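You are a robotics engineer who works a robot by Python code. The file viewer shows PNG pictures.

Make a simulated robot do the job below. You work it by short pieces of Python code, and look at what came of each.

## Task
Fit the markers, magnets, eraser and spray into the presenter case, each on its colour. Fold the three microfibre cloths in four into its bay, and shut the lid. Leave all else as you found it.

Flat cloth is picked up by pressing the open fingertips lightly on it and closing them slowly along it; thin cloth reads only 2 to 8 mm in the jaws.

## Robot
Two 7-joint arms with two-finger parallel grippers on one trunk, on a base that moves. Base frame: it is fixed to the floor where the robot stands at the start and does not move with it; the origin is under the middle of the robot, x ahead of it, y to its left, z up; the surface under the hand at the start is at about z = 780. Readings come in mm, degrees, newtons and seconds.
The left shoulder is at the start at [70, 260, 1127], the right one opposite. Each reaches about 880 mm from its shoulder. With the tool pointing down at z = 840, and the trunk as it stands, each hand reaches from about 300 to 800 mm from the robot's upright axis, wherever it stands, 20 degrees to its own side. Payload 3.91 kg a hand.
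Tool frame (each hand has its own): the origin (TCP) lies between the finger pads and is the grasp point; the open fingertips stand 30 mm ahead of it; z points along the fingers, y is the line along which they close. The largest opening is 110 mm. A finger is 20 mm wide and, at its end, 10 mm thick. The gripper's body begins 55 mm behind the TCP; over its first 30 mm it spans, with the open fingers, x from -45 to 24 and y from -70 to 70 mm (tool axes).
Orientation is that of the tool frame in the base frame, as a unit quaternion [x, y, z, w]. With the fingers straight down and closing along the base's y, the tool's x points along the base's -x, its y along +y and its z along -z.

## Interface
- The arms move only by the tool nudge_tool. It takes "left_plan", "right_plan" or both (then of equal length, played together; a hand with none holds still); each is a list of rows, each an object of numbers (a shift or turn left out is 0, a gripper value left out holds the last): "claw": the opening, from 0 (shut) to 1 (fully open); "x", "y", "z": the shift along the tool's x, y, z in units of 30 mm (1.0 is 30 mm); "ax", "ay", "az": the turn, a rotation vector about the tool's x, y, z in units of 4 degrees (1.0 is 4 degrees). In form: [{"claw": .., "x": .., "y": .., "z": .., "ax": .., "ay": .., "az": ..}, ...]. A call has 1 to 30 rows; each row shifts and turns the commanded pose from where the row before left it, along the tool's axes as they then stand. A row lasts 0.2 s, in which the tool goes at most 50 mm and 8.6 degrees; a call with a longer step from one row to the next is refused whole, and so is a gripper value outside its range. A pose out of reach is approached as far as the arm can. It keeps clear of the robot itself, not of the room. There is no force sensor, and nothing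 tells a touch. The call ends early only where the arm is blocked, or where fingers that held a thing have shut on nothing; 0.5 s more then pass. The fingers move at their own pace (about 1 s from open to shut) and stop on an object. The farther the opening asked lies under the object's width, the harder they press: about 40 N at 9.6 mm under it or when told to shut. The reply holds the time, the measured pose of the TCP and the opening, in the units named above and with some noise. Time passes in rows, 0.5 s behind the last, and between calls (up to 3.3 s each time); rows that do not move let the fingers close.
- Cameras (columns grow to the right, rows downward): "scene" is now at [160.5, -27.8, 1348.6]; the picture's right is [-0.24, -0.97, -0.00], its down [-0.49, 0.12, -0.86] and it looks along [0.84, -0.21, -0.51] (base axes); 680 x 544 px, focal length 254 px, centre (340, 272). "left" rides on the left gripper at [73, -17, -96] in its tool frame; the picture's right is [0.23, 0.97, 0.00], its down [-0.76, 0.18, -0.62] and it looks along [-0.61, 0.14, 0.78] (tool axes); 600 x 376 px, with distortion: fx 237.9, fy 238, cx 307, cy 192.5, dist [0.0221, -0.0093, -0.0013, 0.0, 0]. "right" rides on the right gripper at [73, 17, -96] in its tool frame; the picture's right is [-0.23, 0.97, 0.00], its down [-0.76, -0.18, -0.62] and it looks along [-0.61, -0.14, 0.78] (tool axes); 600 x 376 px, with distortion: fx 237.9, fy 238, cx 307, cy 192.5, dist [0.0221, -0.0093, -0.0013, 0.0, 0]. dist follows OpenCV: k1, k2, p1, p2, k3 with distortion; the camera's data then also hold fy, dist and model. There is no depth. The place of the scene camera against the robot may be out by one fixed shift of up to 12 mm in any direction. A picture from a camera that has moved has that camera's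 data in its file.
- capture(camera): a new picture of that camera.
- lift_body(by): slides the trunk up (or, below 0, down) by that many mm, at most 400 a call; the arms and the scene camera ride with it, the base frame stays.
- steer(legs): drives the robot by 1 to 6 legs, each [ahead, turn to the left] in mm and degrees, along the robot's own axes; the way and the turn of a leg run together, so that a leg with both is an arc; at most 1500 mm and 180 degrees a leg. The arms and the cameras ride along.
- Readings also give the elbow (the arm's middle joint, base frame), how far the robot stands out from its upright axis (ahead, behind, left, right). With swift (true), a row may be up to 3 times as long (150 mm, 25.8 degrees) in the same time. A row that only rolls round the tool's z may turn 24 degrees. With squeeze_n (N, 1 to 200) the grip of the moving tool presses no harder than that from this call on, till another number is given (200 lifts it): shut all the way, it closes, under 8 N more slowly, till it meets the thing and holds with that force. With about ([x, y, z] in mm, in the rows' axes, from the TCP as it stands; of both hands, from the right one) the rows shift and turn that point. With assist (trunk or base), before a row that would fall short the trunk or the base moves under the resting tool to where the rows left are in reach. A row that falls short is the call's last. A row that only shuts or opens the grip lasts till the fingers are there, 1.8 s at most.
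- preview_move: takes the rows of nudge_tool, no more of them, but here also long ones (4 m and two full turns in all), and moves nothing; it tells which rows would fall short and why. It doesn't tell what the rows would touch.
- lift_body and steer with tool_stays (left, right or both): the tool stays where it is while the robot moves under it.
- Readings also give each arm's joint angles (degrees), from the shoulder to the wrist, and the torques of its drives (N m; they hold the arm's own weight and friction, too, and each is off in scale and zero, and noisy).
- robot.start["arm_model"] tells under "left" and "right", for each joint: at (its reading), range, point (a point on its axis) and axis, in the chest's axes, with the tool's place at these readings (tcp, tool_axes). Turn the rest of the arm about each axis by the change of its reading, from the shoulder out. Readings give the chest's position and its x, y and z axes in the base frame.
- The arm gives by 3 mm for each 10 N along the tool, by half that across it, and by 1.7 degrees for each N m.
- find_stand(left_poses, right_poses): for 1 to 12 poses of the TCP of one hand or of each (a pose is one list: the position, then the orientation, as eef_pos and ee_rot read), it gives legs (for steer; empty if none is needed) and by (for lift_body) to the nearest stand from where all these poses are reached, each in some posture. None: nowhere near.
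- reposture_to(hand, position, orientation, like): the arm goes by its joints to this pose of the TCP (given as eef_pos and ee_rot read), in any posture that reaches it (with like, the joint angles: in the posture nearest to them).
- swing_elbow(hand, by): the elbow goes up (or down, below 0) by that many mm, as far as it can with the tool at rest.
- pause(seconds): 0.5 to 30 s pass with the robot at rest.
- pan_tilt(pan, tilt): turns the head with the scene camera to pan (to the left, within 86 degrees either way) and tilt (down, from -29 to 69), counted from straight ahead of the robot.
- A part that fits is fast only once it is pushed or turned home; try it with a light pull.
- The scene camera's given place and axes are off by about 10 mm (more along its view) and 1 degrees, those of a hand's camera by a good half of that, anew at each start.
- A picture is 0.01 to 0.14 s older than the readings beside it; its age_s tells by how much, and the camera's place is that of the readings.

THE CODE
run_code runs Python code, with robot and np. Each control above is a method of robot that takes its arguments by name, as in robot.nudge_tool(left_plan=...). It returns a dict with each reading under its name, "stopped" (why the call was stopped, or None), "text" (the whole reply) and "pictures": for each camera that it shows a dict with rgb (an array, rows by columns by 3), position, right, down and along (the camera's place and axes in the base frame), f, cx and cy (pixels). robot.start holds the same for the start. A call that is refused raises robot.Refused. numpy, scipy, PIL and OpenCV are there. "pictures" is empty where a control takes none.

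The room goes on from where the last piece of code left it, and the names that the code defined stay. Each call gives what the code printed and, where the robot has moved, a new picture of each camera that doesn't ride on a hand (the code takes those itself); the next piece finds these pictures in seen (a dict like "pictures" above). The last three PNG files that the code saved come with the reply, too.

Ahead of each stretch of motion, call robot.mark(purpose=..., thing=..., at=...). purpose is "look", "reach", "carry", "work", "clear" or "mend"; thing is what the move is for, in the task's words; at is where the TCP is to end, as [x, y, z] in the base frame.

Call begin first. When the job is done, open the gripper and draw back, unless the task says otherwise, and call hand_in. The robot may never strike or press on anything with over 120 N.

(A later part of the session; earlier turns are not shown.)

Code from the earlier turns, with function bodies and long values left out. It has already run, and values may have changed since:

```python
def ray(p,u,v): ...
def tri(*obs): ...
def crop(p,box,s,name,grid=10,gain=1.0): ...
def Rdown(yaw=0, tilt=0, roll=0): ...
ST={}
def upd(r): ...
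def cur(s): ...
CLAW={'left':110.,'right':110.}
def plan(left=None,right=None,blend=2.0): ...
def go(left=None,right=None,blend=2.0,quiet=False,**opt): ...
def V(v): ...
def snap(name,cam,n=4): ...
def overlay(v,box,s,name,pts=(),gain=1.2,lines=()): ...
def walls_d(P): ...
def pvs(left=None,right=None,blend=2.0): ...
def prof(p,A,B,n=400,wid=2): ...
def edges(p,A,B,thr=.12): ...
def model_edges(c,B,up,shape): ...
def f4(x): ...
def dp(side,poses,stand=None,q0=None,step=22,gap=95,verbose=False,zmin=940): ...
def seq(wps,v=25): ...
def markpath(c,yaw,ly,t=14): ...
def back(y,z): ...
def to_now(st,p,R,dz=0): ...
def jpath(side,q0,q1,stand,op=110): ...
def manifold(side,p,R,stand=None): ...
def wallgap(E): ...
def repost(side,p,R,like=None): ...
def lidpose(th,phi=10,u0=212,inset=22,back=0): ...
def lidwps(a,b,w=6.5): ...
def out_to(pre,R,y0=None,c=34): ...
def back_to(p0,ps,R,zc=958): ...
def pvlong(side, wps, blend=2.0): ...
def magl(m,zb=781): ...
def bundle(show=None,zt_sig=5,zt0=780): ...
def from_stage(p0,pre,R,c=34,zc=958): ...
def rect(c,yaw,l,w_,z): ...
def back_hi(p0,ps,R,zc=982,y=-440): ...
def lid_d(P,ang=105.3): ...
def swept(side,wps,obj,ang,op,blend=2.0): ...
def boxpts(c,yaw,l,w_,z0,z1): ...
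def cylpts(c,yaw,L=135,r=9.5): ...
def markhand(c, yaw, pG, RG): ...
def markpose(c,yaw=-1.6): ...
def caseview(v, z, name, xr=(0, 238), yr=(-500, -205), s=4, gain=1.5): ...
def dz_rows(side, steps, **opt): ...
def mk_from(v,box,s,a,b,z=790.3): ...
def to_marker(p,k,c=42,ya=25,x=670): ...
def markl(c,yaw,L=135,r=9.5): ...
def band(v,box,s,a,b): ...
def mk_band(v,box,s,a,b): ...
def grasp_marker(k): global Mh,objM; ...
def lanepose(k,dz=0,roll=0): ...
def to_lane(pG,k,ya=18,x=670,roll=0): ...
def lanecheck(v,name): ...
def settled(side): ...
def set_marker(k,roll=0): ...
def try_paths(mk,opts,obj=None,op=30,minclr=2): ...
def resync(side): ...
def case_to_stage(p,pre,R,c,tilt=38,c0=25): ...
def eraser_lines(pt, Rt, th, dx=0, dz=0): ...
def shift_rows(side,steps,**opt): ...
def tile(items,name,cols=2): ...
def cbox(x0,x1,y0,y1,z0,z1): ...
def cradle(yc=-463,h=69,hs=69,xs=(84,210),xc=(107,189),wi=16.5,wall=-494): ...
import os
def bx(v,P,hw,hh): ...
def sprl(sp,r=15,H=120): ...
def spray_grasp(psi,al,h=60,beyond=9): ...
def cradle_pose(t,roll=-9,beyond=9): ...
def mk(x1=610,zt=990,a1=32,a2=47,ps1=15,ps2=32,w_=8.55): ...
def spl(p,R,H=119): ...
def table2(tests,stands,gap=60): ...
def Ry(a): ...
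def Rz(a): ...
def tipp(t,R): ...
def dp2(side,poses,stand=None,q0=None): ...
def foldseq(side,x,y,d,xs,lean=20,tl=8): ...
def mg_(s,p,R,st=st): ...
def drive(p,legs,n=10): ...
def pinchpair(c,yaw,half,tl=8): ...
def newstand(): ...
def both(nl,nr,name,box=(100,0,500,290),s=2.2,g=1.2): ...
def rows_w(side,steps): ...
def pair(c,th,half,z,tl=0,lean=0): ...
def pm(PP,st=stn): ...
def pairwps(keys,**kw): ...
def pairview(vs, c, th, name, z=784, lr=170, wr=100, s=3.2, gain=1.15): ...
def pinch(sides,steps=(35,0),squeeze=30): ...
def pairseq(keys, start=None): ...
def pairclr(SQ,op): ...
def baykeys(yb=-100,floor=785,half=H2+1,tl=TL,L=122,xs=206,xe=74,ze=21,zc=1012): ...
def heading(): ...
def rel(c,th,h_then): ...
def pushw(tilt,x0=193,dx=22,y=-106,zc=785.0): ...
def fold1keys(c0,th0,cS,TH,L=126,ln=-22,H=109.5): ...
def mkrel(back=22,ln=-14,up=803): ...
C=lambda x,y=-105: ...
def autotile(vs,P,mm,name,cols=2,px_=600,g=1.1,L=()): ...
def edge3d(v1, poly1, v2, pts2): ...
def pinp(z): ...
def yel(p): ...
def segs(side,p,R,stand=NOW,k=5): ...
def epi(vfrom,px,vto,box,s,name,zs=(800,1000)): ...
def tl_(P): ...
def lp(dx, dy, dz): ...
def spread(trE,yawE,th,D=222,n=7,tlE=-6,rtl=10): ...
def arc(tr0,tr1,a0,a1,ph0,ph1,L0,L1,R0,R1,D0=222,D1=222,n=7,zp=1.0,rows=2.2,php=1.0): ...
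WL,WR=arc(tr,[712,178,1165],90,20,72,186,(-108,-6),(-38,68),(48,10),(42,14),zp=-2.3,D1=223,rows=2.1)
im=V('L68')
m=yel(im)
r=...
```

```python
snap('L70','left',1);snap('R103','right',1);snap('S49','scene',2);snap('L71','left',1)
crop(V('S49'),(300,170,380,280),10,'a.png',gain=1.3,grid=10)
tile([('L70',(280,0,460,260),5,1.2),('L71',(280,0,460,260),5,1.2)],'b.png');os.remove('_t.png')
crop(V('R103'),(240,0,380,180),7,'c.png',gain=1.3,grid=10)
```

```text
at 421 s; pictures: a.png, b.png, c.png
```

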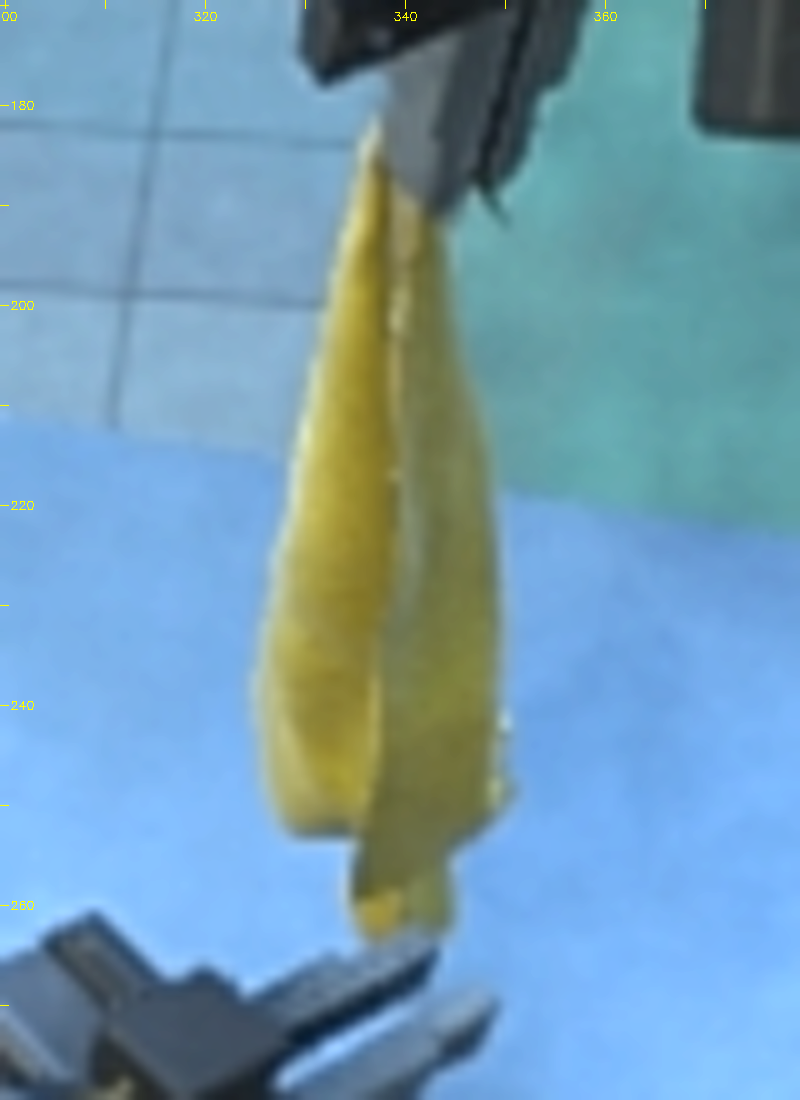

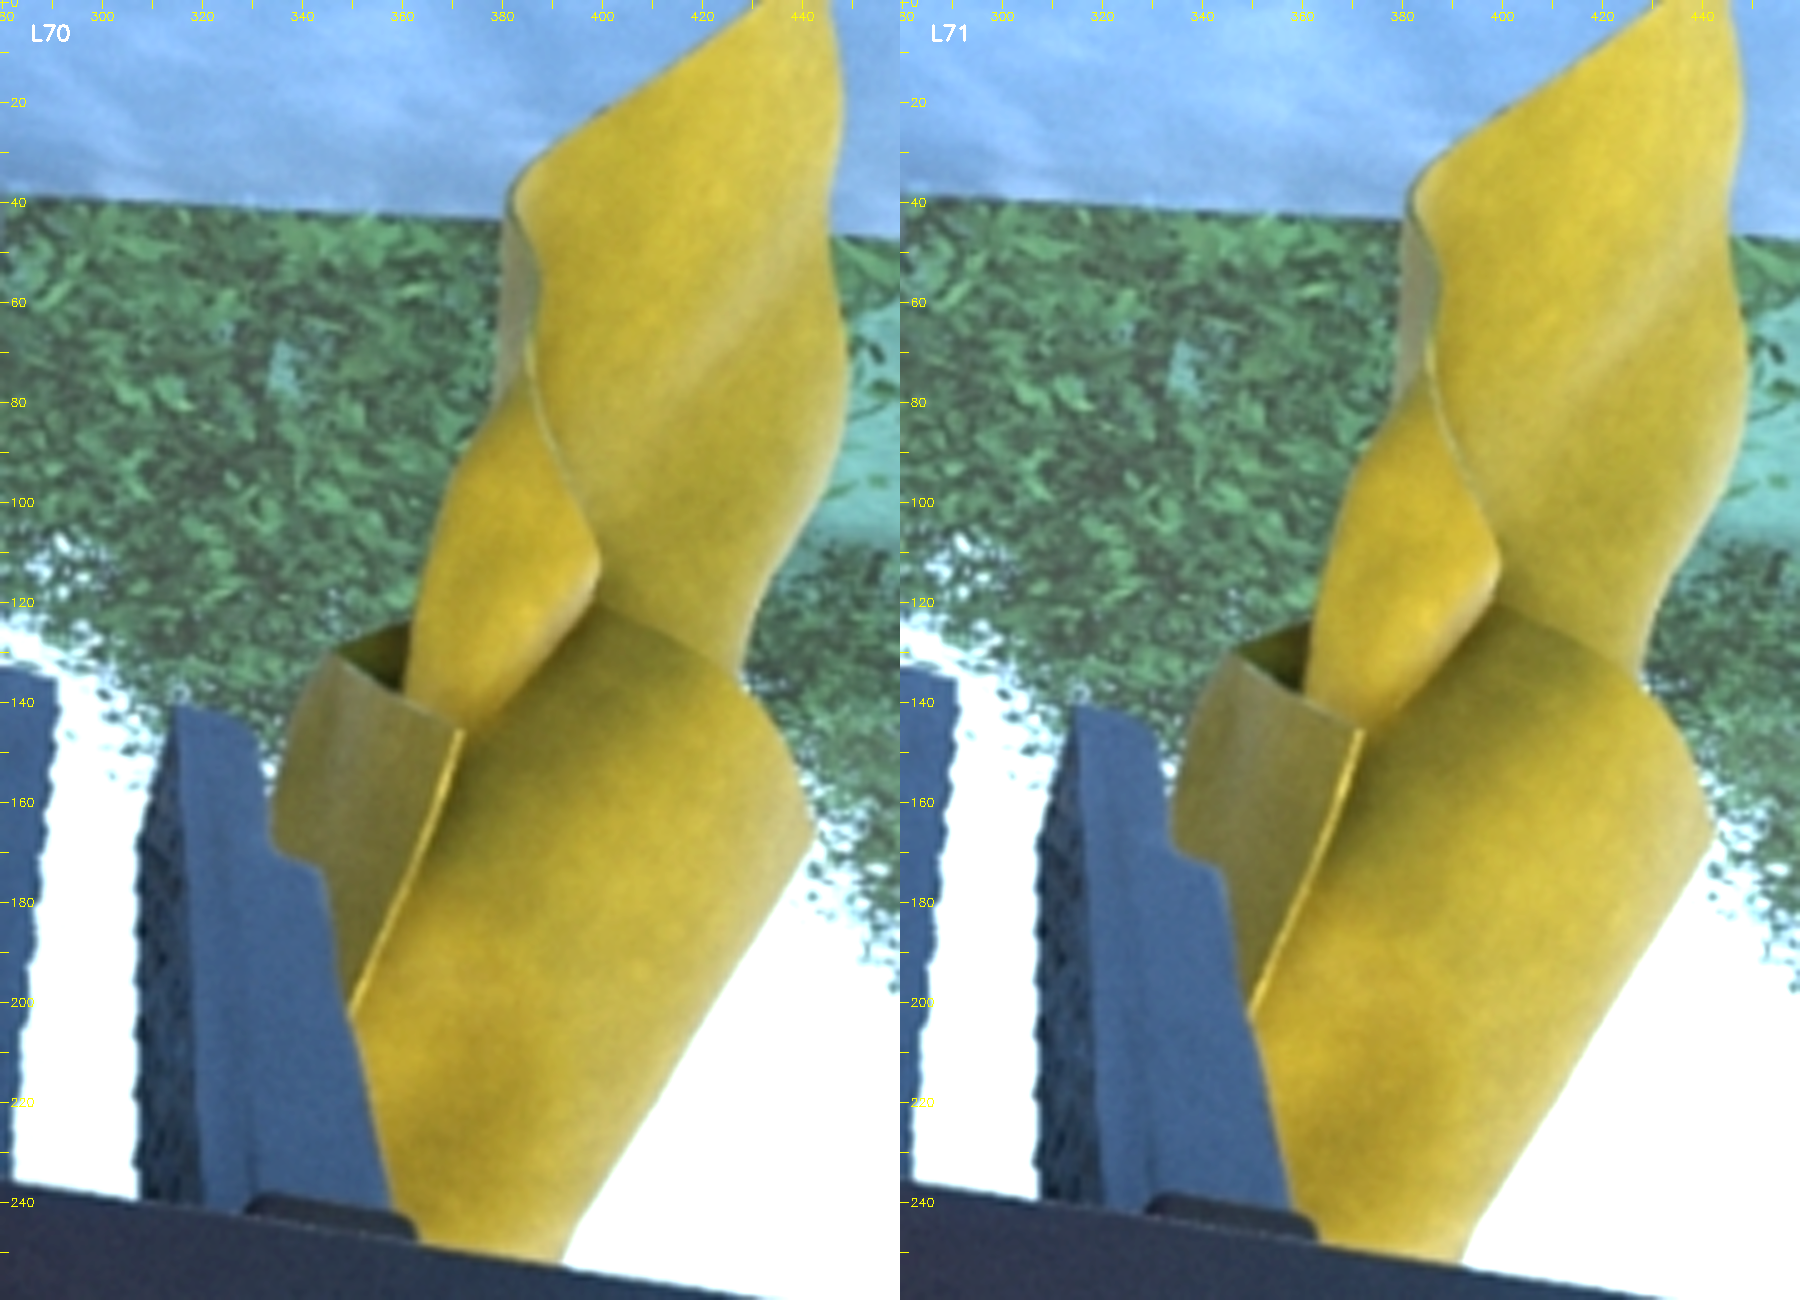

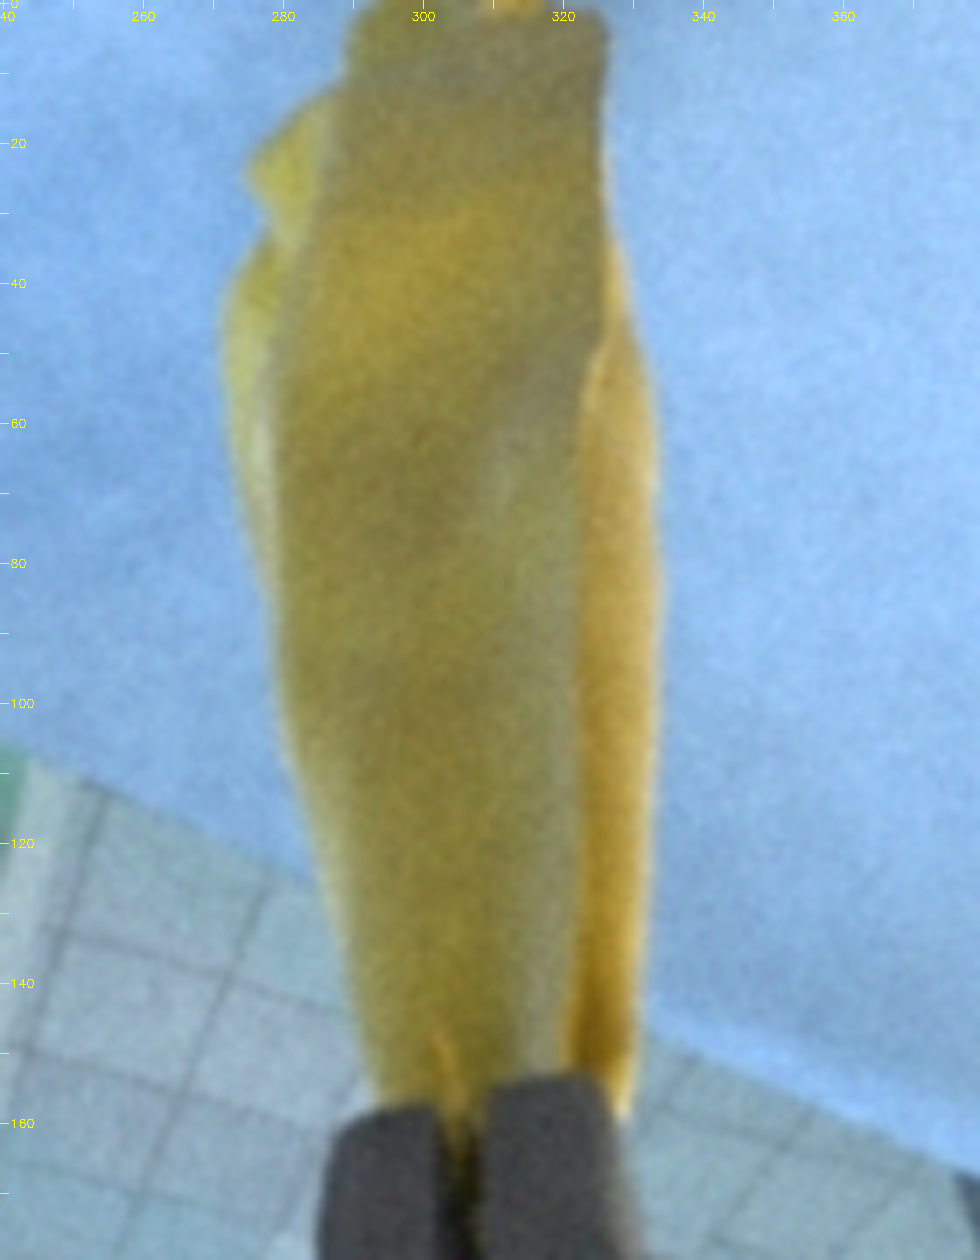

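```python
S=V('S49');Ll=V('L71');Rr=V('R103');resync('left');pL,RL=cur('left')
for n,o in dict(Cb=[(Ll,372,145),(Rr,326,2)],CbS=[(Ll,372,145),(S,335,256)],flapend=[(Ll,346,130),(Rr,291,6)],flapendS=[(Ll,346,130),(S,349,251)],pleat=[(Ll,399,112),(S,336,261)],pleat2=[(Ll,399,112),(Rr,316,1)],pl3=[(Ll,386,72),(S,339,263)],pl4=[(Ll,382,38),(S,344,262)],nearfold=[(Ll,428,134),(S,329,253)],nf2=[(Ll,442,165),(S,326,248)],nf3=[(Ll,399,120),(S,335,253)]).items():
    X,e=tri(*o);print(n,X,e,tl_(X))
Ls=[l[(np.abs(l[:,0]-700)<70)] for l in [np.array([o+d*t for t in np.linspace(100,400,80)]) for o,d in [ray(Ll,*px) for px in [(372,145),(399,112),(346,130),(428,134),(350,202),(382,38)]]]]
overlay('S49',(315,225,365,275),20,'b.png',gain=1.4,lines=Ls)
crop(Ll,(320,70,450,220),9,'c.png',gain=1.4,grid=5)
print(Ll['position'])
```

```text
Cb [676.2 195.6 926.1] [0.3, 0.3] [11.8 43.6 35.3]
CbS [685.7 194.9 927. ] [2.5, 2.5] [ 8.  49.  42.2]
flapend [700.5 163.8 920.6] [1.1, 1.1] [ 2.4 33.7 73.3]
flapendS [712.8 160.3 921.1] [0.8, 0.8] [-2.5 38.6 84.1]
pleat [686.8 198.2 902.4] [4.1, 4.1] [31.2 52.3 50.3]
pleat2 [687.1 196.  901.9] [6.3, 6.3] [31.1 50.7 52. ]
pl3 [691.7 186.  881.1] [0.5, 0.5] [46.8 45.8 68.9]
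pl4 [710.2 171.8 856.4] [2.4, 2.4] [61.  46.1 99.7]
nearfold [703.5 219.1 911.5] [1.3, 1.3] [22.7 79.  47.1]
nf2 [708.7 230.7 928.1] [3.8, 3.8] [ 8.4 91.3 38. ]
nf3 [708.4 200.  906.6] [1.2, 1.2] [21.4 67.1 63.4]
[526.69031771 241.67641312 920.77762526]
at 421 s; pictures: b.png, c.png
```

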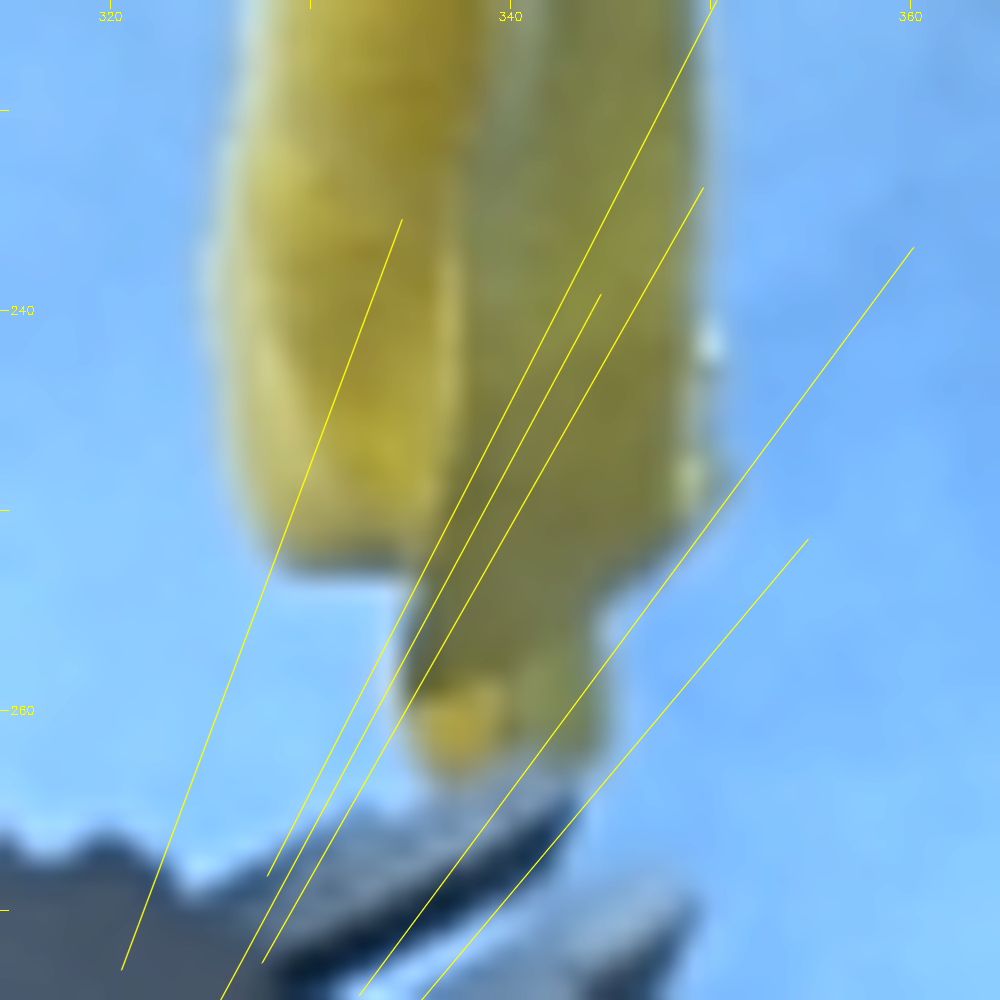

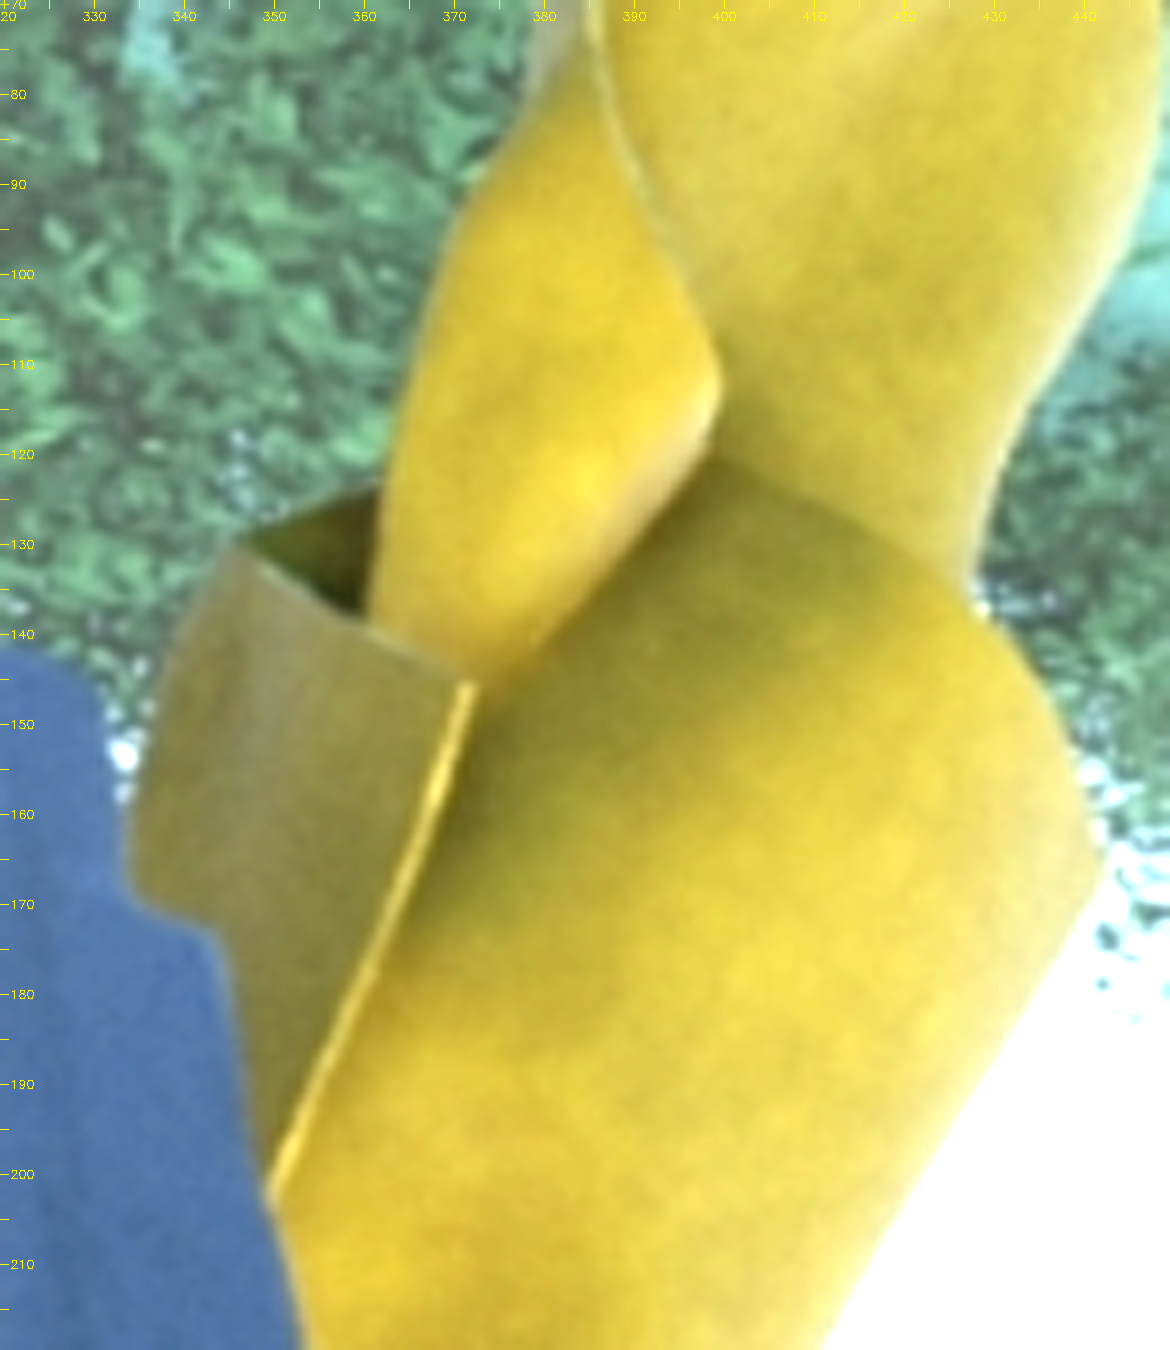

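```python
resync('left');p,R=cur('left')
Cb=np.array([676.2,195.6,926.1]);RG2=Rdown(-52,68)
def at_(cb,R=RG2,C=None): return (Cb if C is None else C)-R.apply(cb)
w=[dict(p=p+R.apply([0,8,-16]),R=R,v=12,c=22),dict(p=at_([11,7,50]),R=RG2,v=14,w=5),dict(p=at_([11,7,40]),R=RG2,v=10)]
kw,G=plan(w);print([(g[1].inv().apply(Cb-g[0])).round().tolist() for g in G['left']])
t=pvs(left=w);print(t)
if 'every row' in t:
    robot.mark(purpose='mend',thing='yellow microfibre cloth',at=at_([11,7,18]).round().tolist())
    go(left=w,quiet=True)
    snap('L72','left',2);snap('R104','right',2);snap('S50','scene',3);resync('left')
    p,R=cur('left');h=ST['left_opening']/2
    fin=[p+R.apply(np.array([[-10,s*h,30],[10,s*h,30],[10,s*h,52],[-10,s*h,52],[-10,s*h,30]])) for s in(-1,1)]
    overlay('L72',(240,60,400,230),7,'a.png',gain=1.3,pts=[Cb],lines=fin)
    overlay('R104',(250,0,390,80),9,'b.png',gain=1.3,pts=[Cb],lines=fin)
    overlay('S50',(315,230,365,280),18,'c.png',gain=1.3,pts=[Cb],lines=fin)
```

```text
[[12.0, 42.0, 38.0], [12.0, 39.0, 44.0], [12.0, 32.0, 48.0], [12.0, 24.0, 49.0], [12.0, 15.0, 49.0], [11.0, 9.0, 46.0], [11.0, 7.0, 42.0], [11.0, 7.0, 40.0]]
8 every row is in reach
left rows 8 miss [-0.7, 0.5, -0.2] 0.44
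at 423 s; pictures: scene, a.png, b.png, c.png
```

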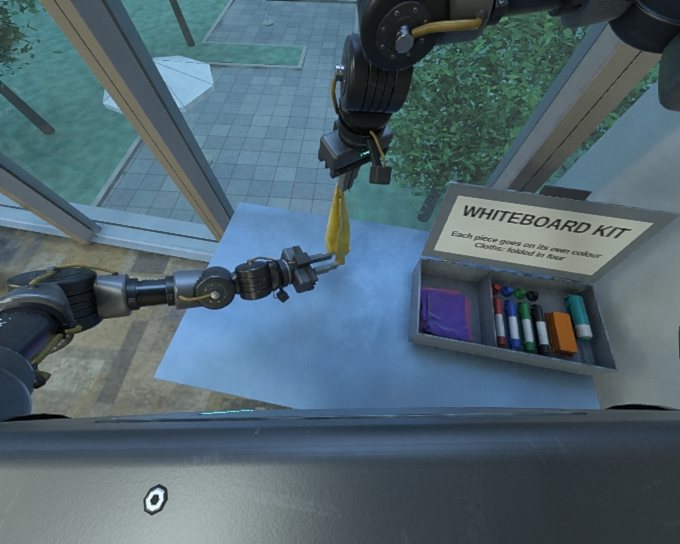

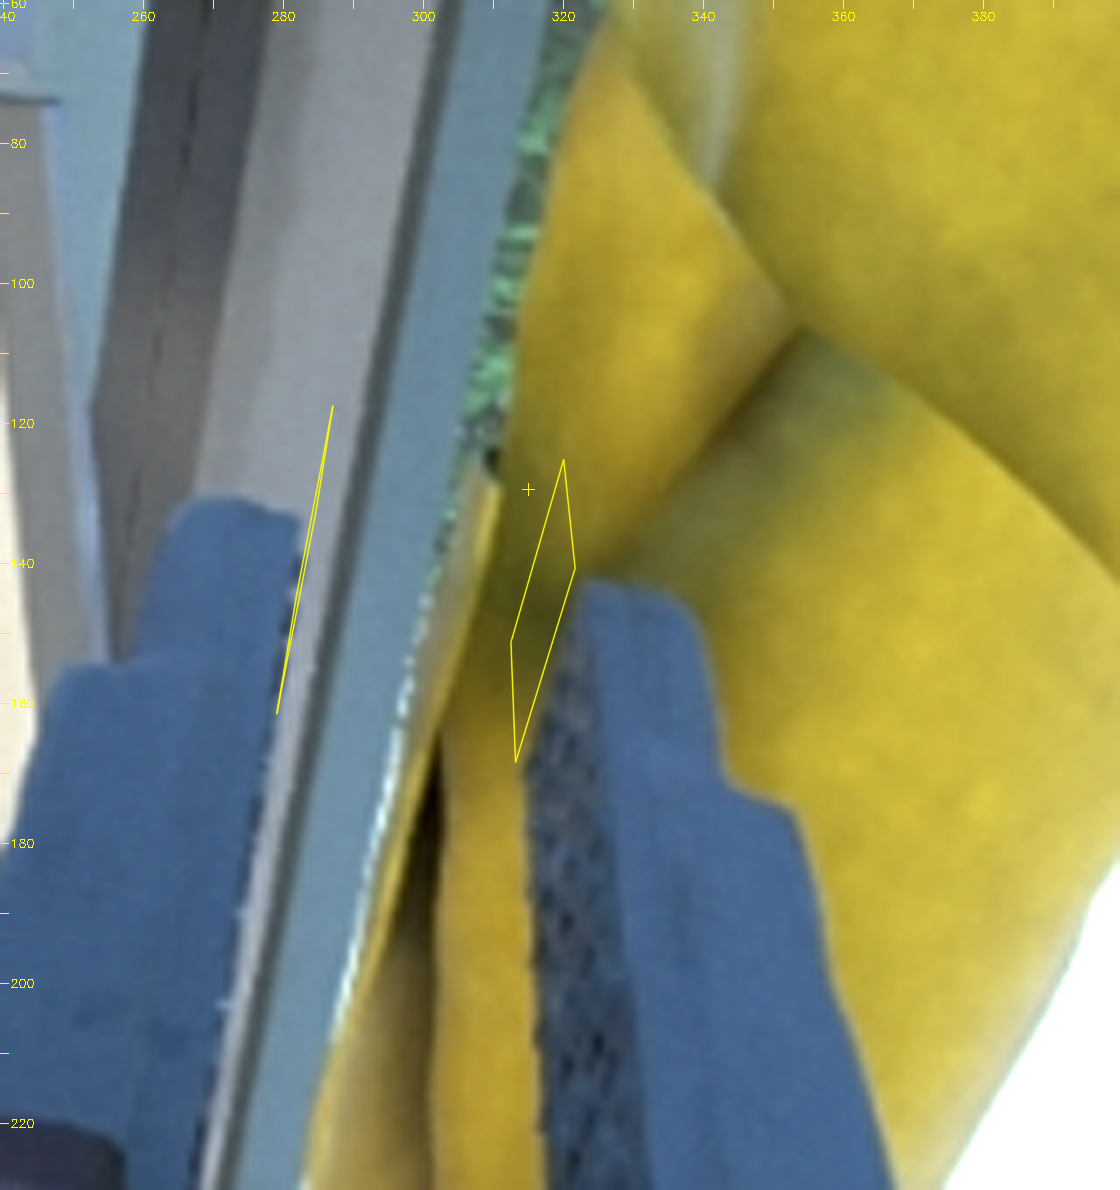

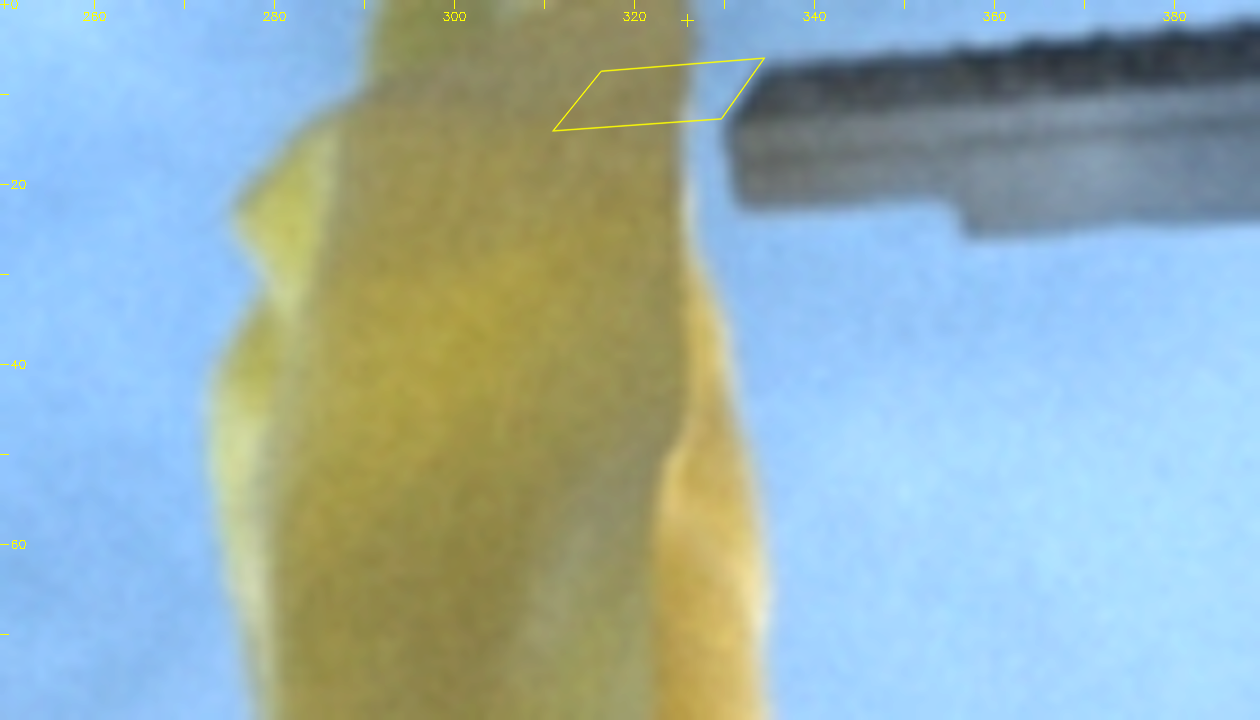

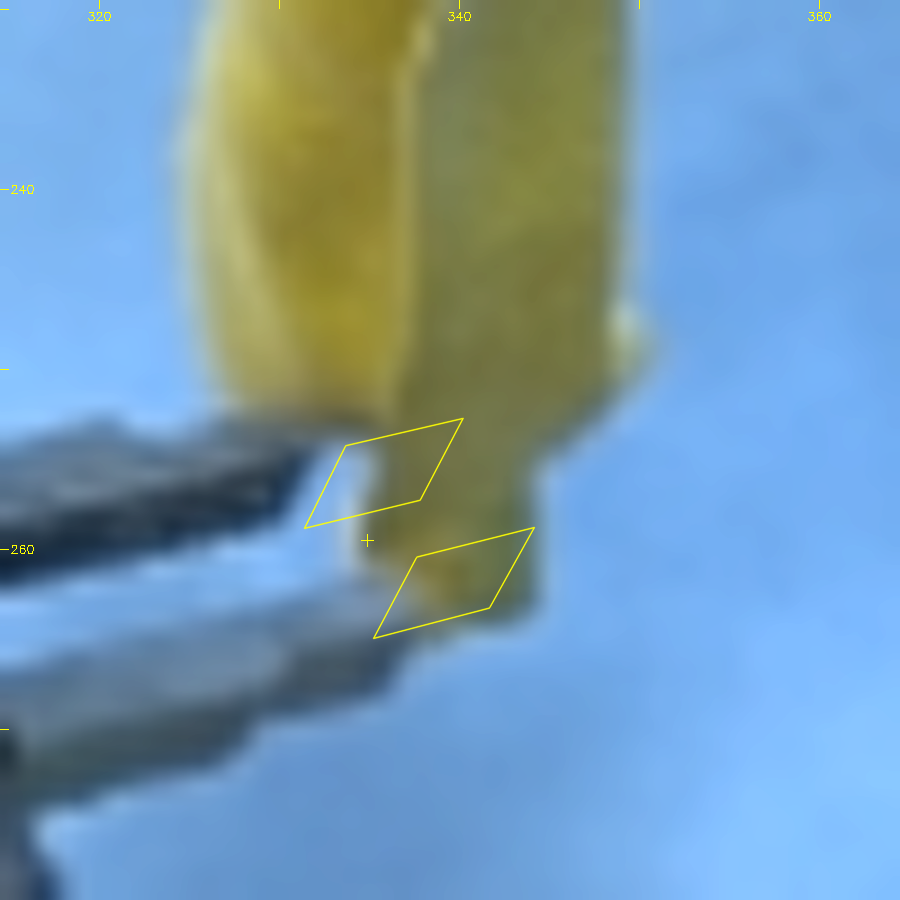

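```python
resync('left');pL,RL=cur('left')
for n,o in dict(Cb=[(V('L71'),372,145),(V('L72'),310,129)],CbS=[(V('L72'),310,129),(V('S50'),334.5,260)],valley=[(V('L71'),399,120),(V('L72'),354,107)],pleat=[(V('L71'),386,72),(V('L72'),326,63)],hinge=[(V('L71'),346,130),(V('L72'),308,124)],apex=[(V('L71'),378,142),(V('L72'),328,138)]).items():
    X,e=tri(*o);print(n,X,e,tl_(X))
w=[dict(p=pL+RL.apply([1,-3.5,21]),R=RL,v=8)]
go(left=w,quiet=True,blend=1.0)
snap('L73','left',2);snap('R105','right',2);snap('S51','scene',3);resync('left')
p,R=cur('left');h=ST['left_opening']/2
fin=[p+R.apply(np.array([[-10,s*h,30],[10,s*h,30],[10,s*h,15],[-10,s*h,15],[-10,s*h,30]])) for s in(-1,.6,1)]
overlay('L73',(240,60,400,230),7,'a.png',gain=1.3,lines=fin)
overlay('R105',(250,0,390,80),9,'b.png',gain=1.3,lines=fin)
overlay('S51',(315,230,365,280),18,'c.png',gain=1.3,lines=fin)
```

```text
Cb [670.3 197.1 926.1] [0.3, 0.3] [13.2  3.3 35.7]
CbS [673.  195.7 926.9] [1.1, 1.1] [11.4  4.6 38. ]
valley [703.1 200.  906.9] [0.2, 0.2] [24.3 30.8 59.7]
pleat [679.  189.7 886. ] [2.0, 2.0] [46.2  5.4 61.1]
hinge [697.4 166.4 922.6] [1.7, 1.7] [ 1.1  5.5 75. ]
apex [691.2 194.3 926.8] [3.1, 3.1] [ 6.9 18.  49.5]
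left rows 4 miss [-0.7, 0.5, -1.2] 0.13
at 424 s; pictures: scene, a.png, b.png, c.png
```

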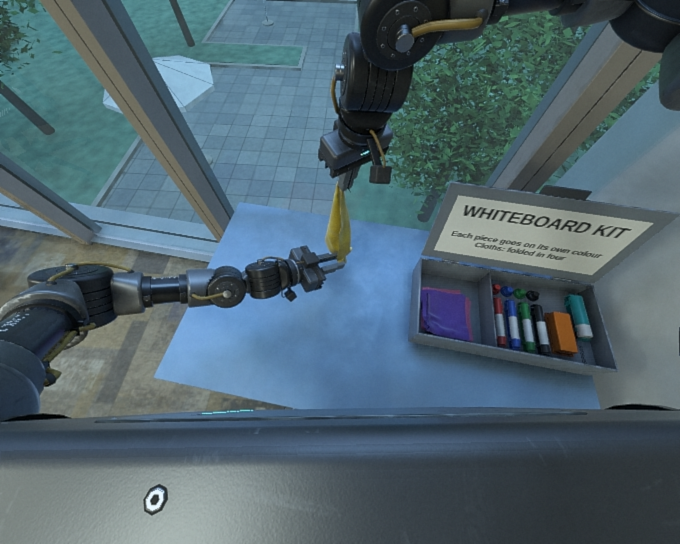

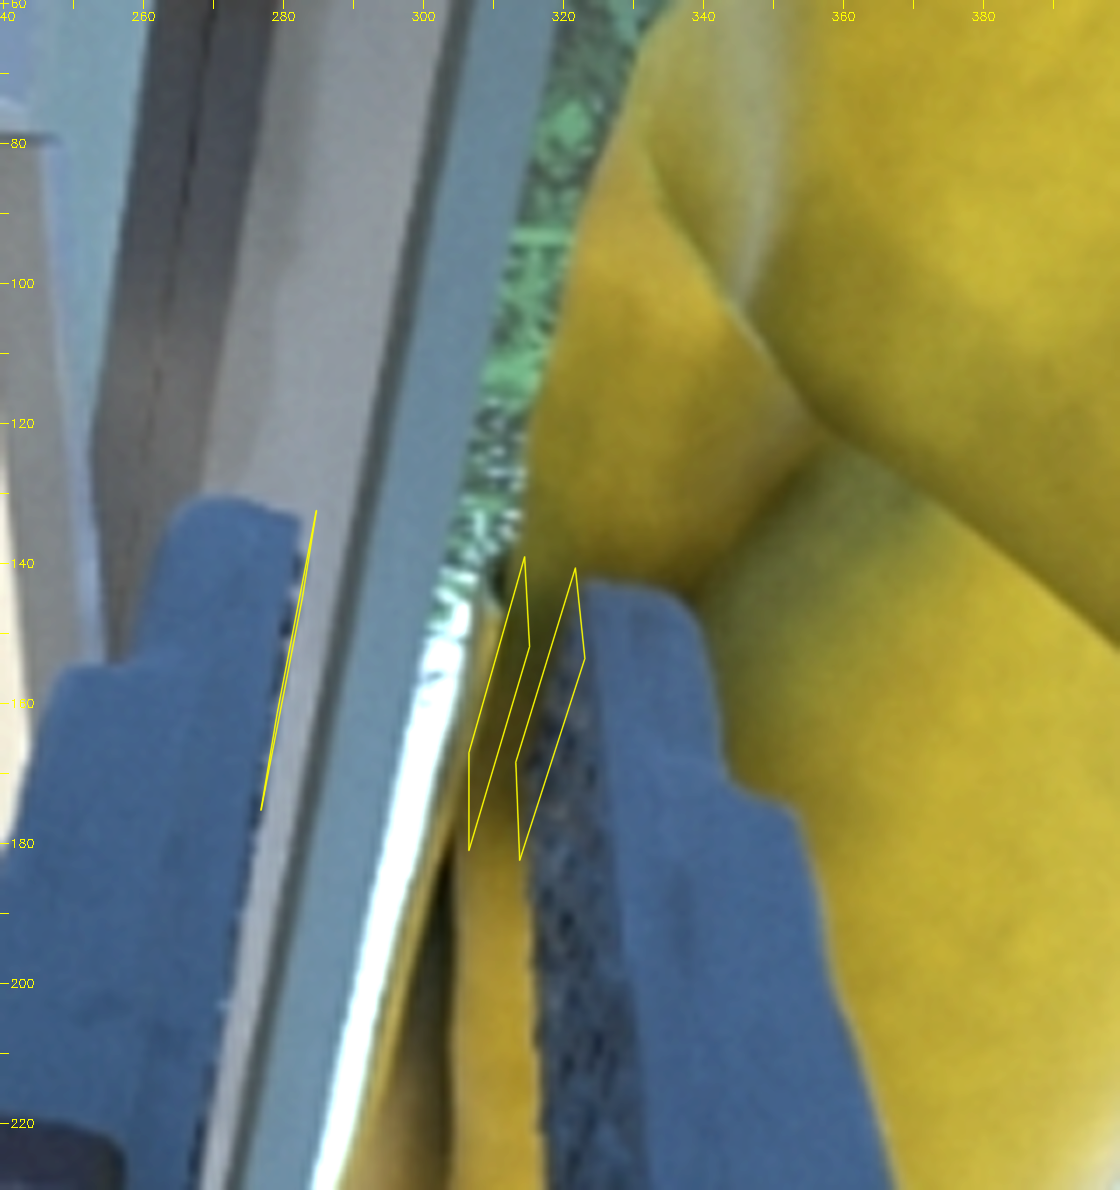

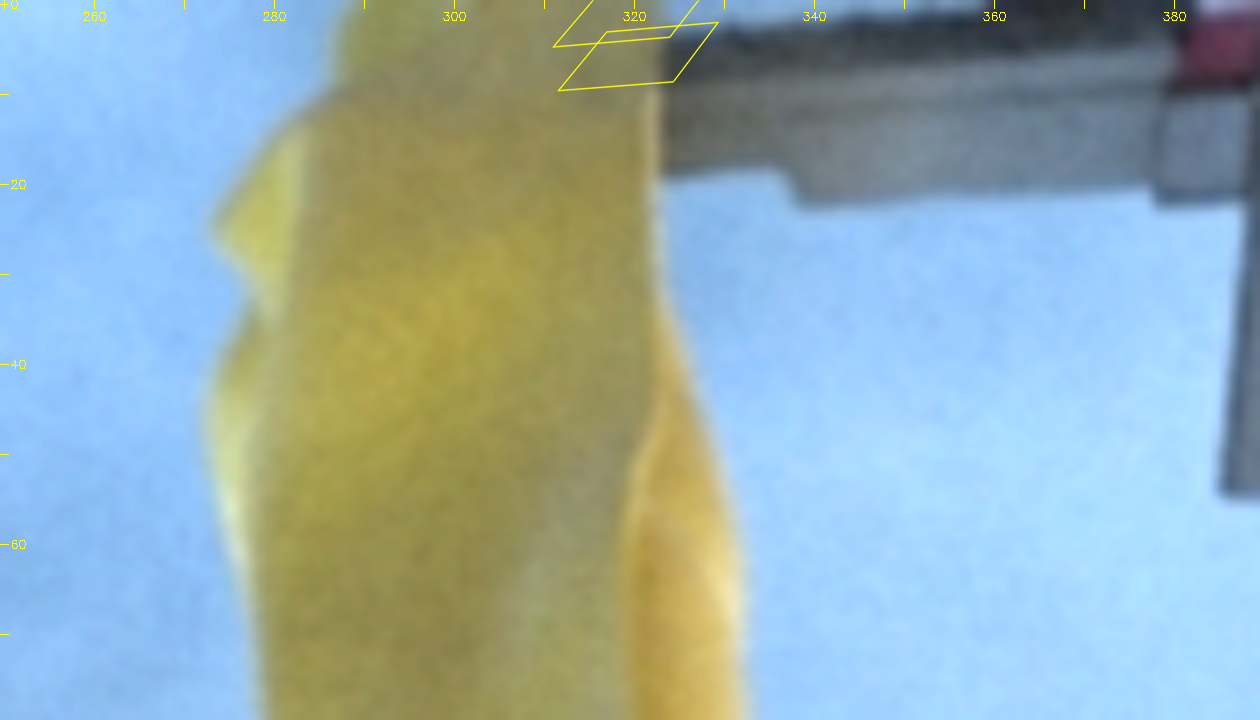

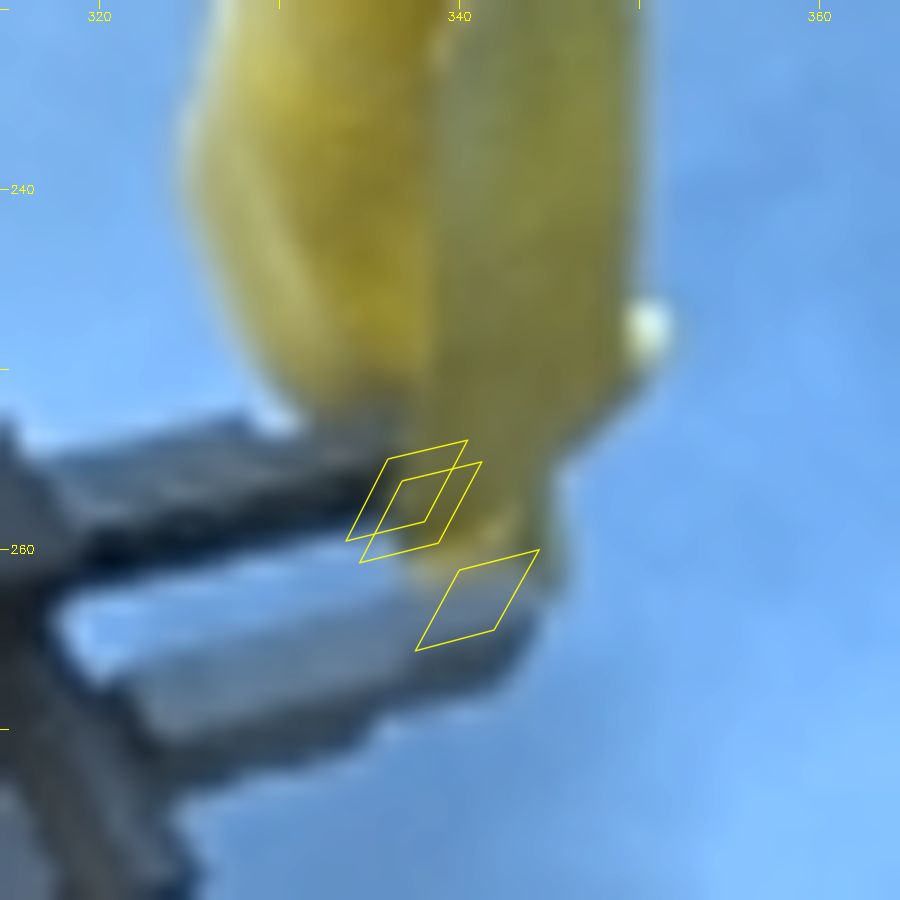

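```python
resync('left');p,R=cur('left')
w=[dict(p=p+R.apply([0,-8,1]),R=R,v=5,c=17),dict(p=p+R.apply([1,-14,4]),R=R,v=5,c=12.5)]
go(left=w,quiet=True,blend=1.0)
snap('L74','left',2);snap('R106','right',2);snap('S52','scene',3);resync('left')
p,R=cur('left');h=ST['left_opening']/2;print(2*h)
fin=[p+R.apply(np.array([[-10,s*h,30],[10,s*h,30],[10,s*h,15],[-10,s*h,15],[-10,s*h,30]])) for s in(1,)]
overlay('L74',(240,60,400,230),7,'a.png',gain=1.4)
overlay('R106',(250,0,390,80),9,'b.png',gain=1.3,lines=fin)
overlay('S52',(315,230,365,280),18,'c.png',gain=1.3,lines=fin)
```

```text
left rows 4 miss [-0.3, 0.5, -0.1] 0.1
12.2
at 426 s; pictures: scene, a.png, b.png, c.png
```

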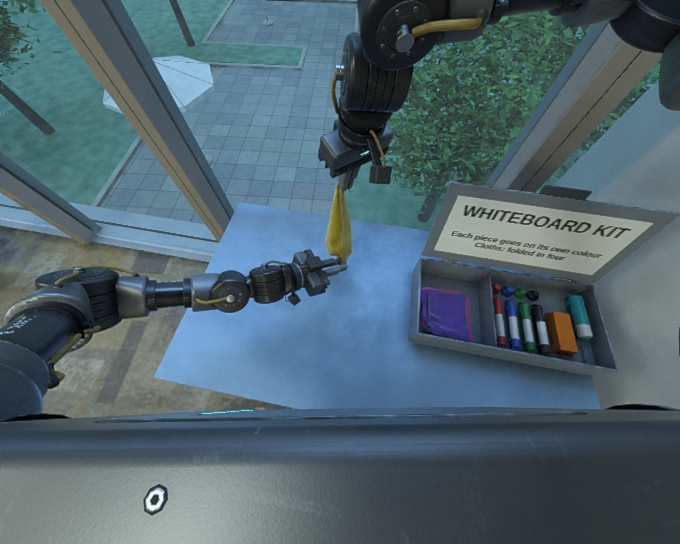

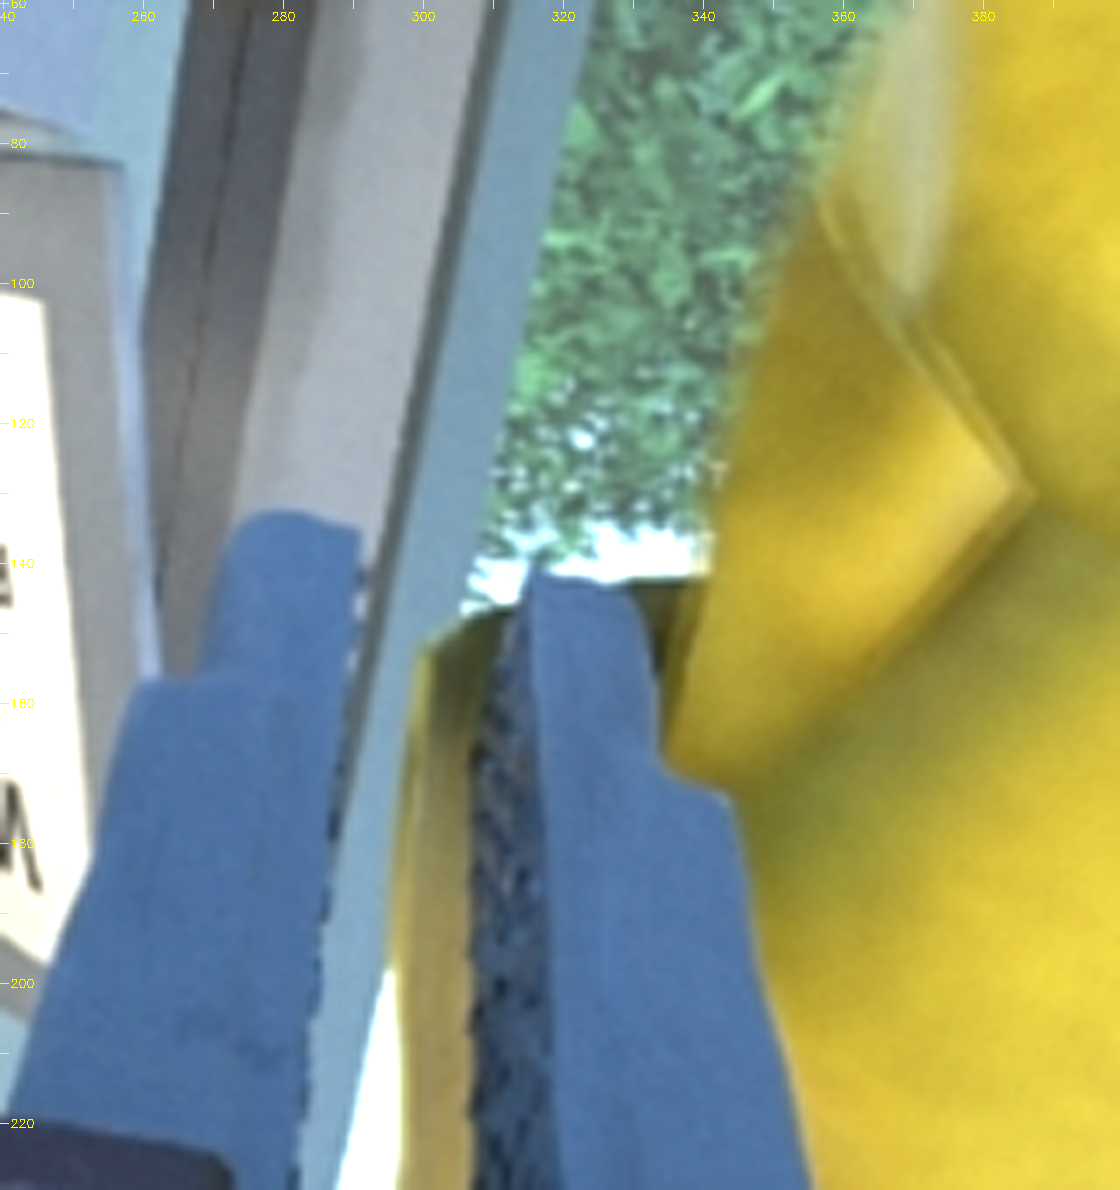

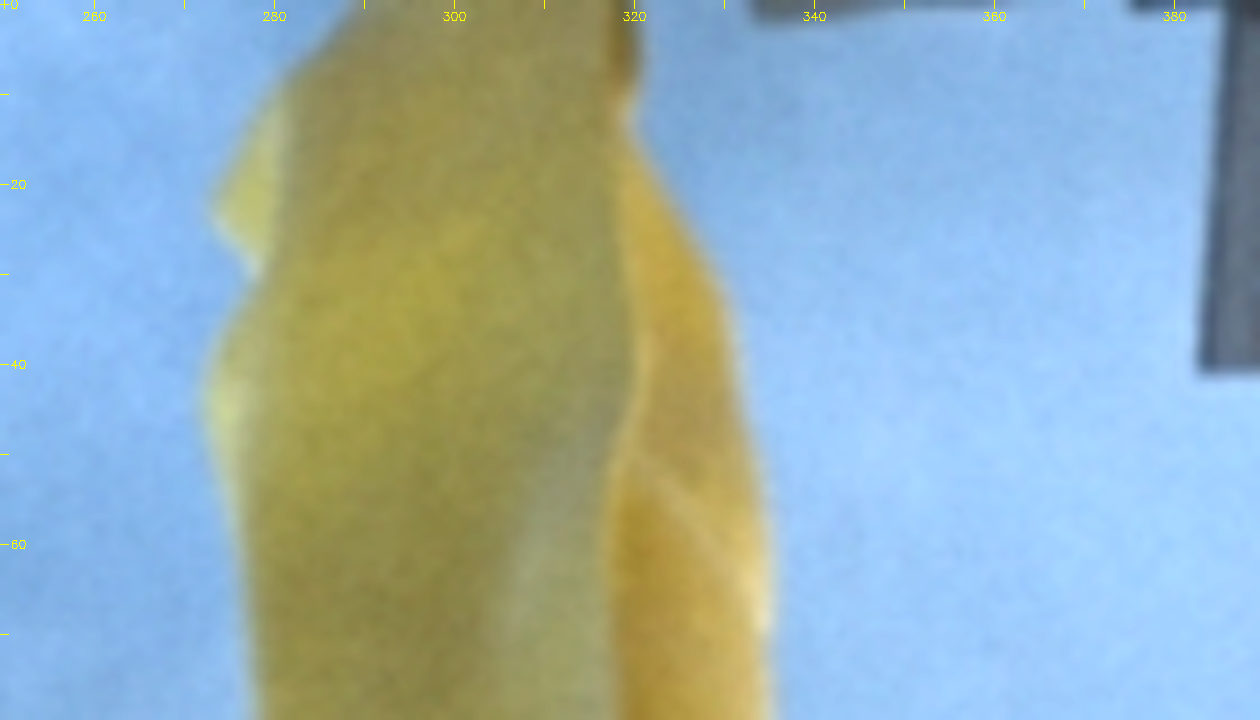

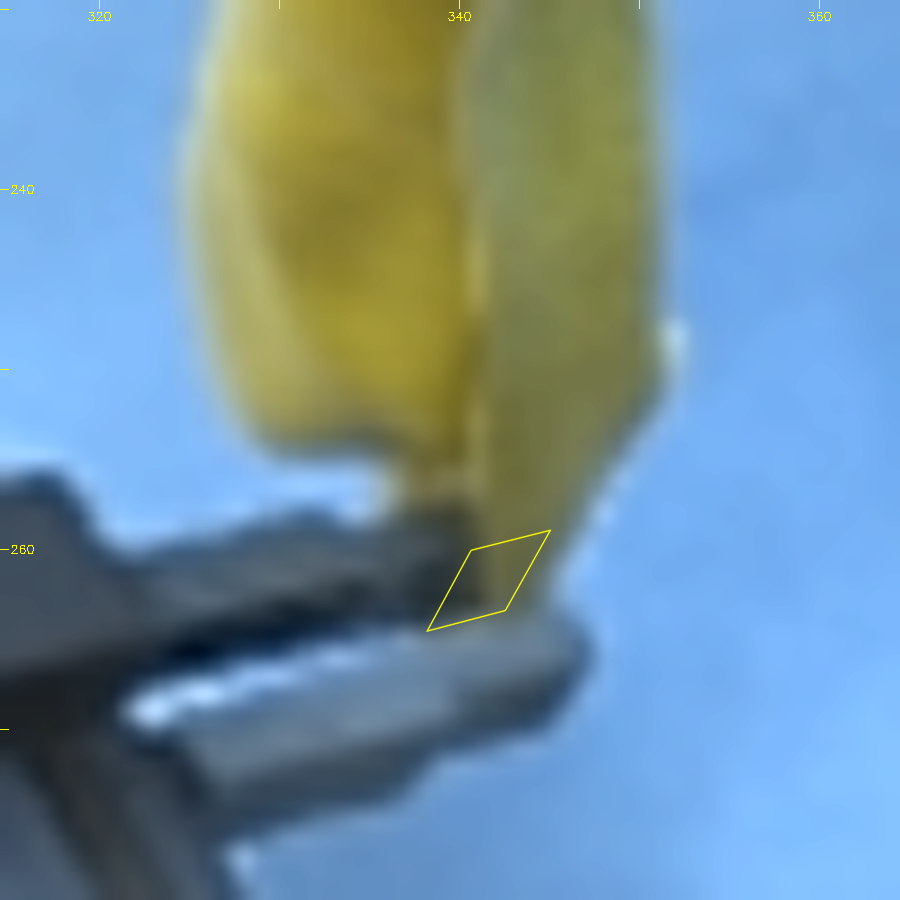

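```python
r=upd(robot.nudge_tool(left_plan=[dict(z=4/30),dict(claw=0)],squeeze_n=30));CLAW['left']=0
print(ST['left_opening'],r['stopped'])
snap('L75','left',2);snap('S53','scene',3);resync('left')
overlay('L75',(240,60,400,230),7,'a.png',gain=1.4)
overlay('S53',(315,230,365,280),18,'c.png',gain=1.3)
```

```text
1.5 None
at 428 s; pictures: scene, a.png, c.png
```

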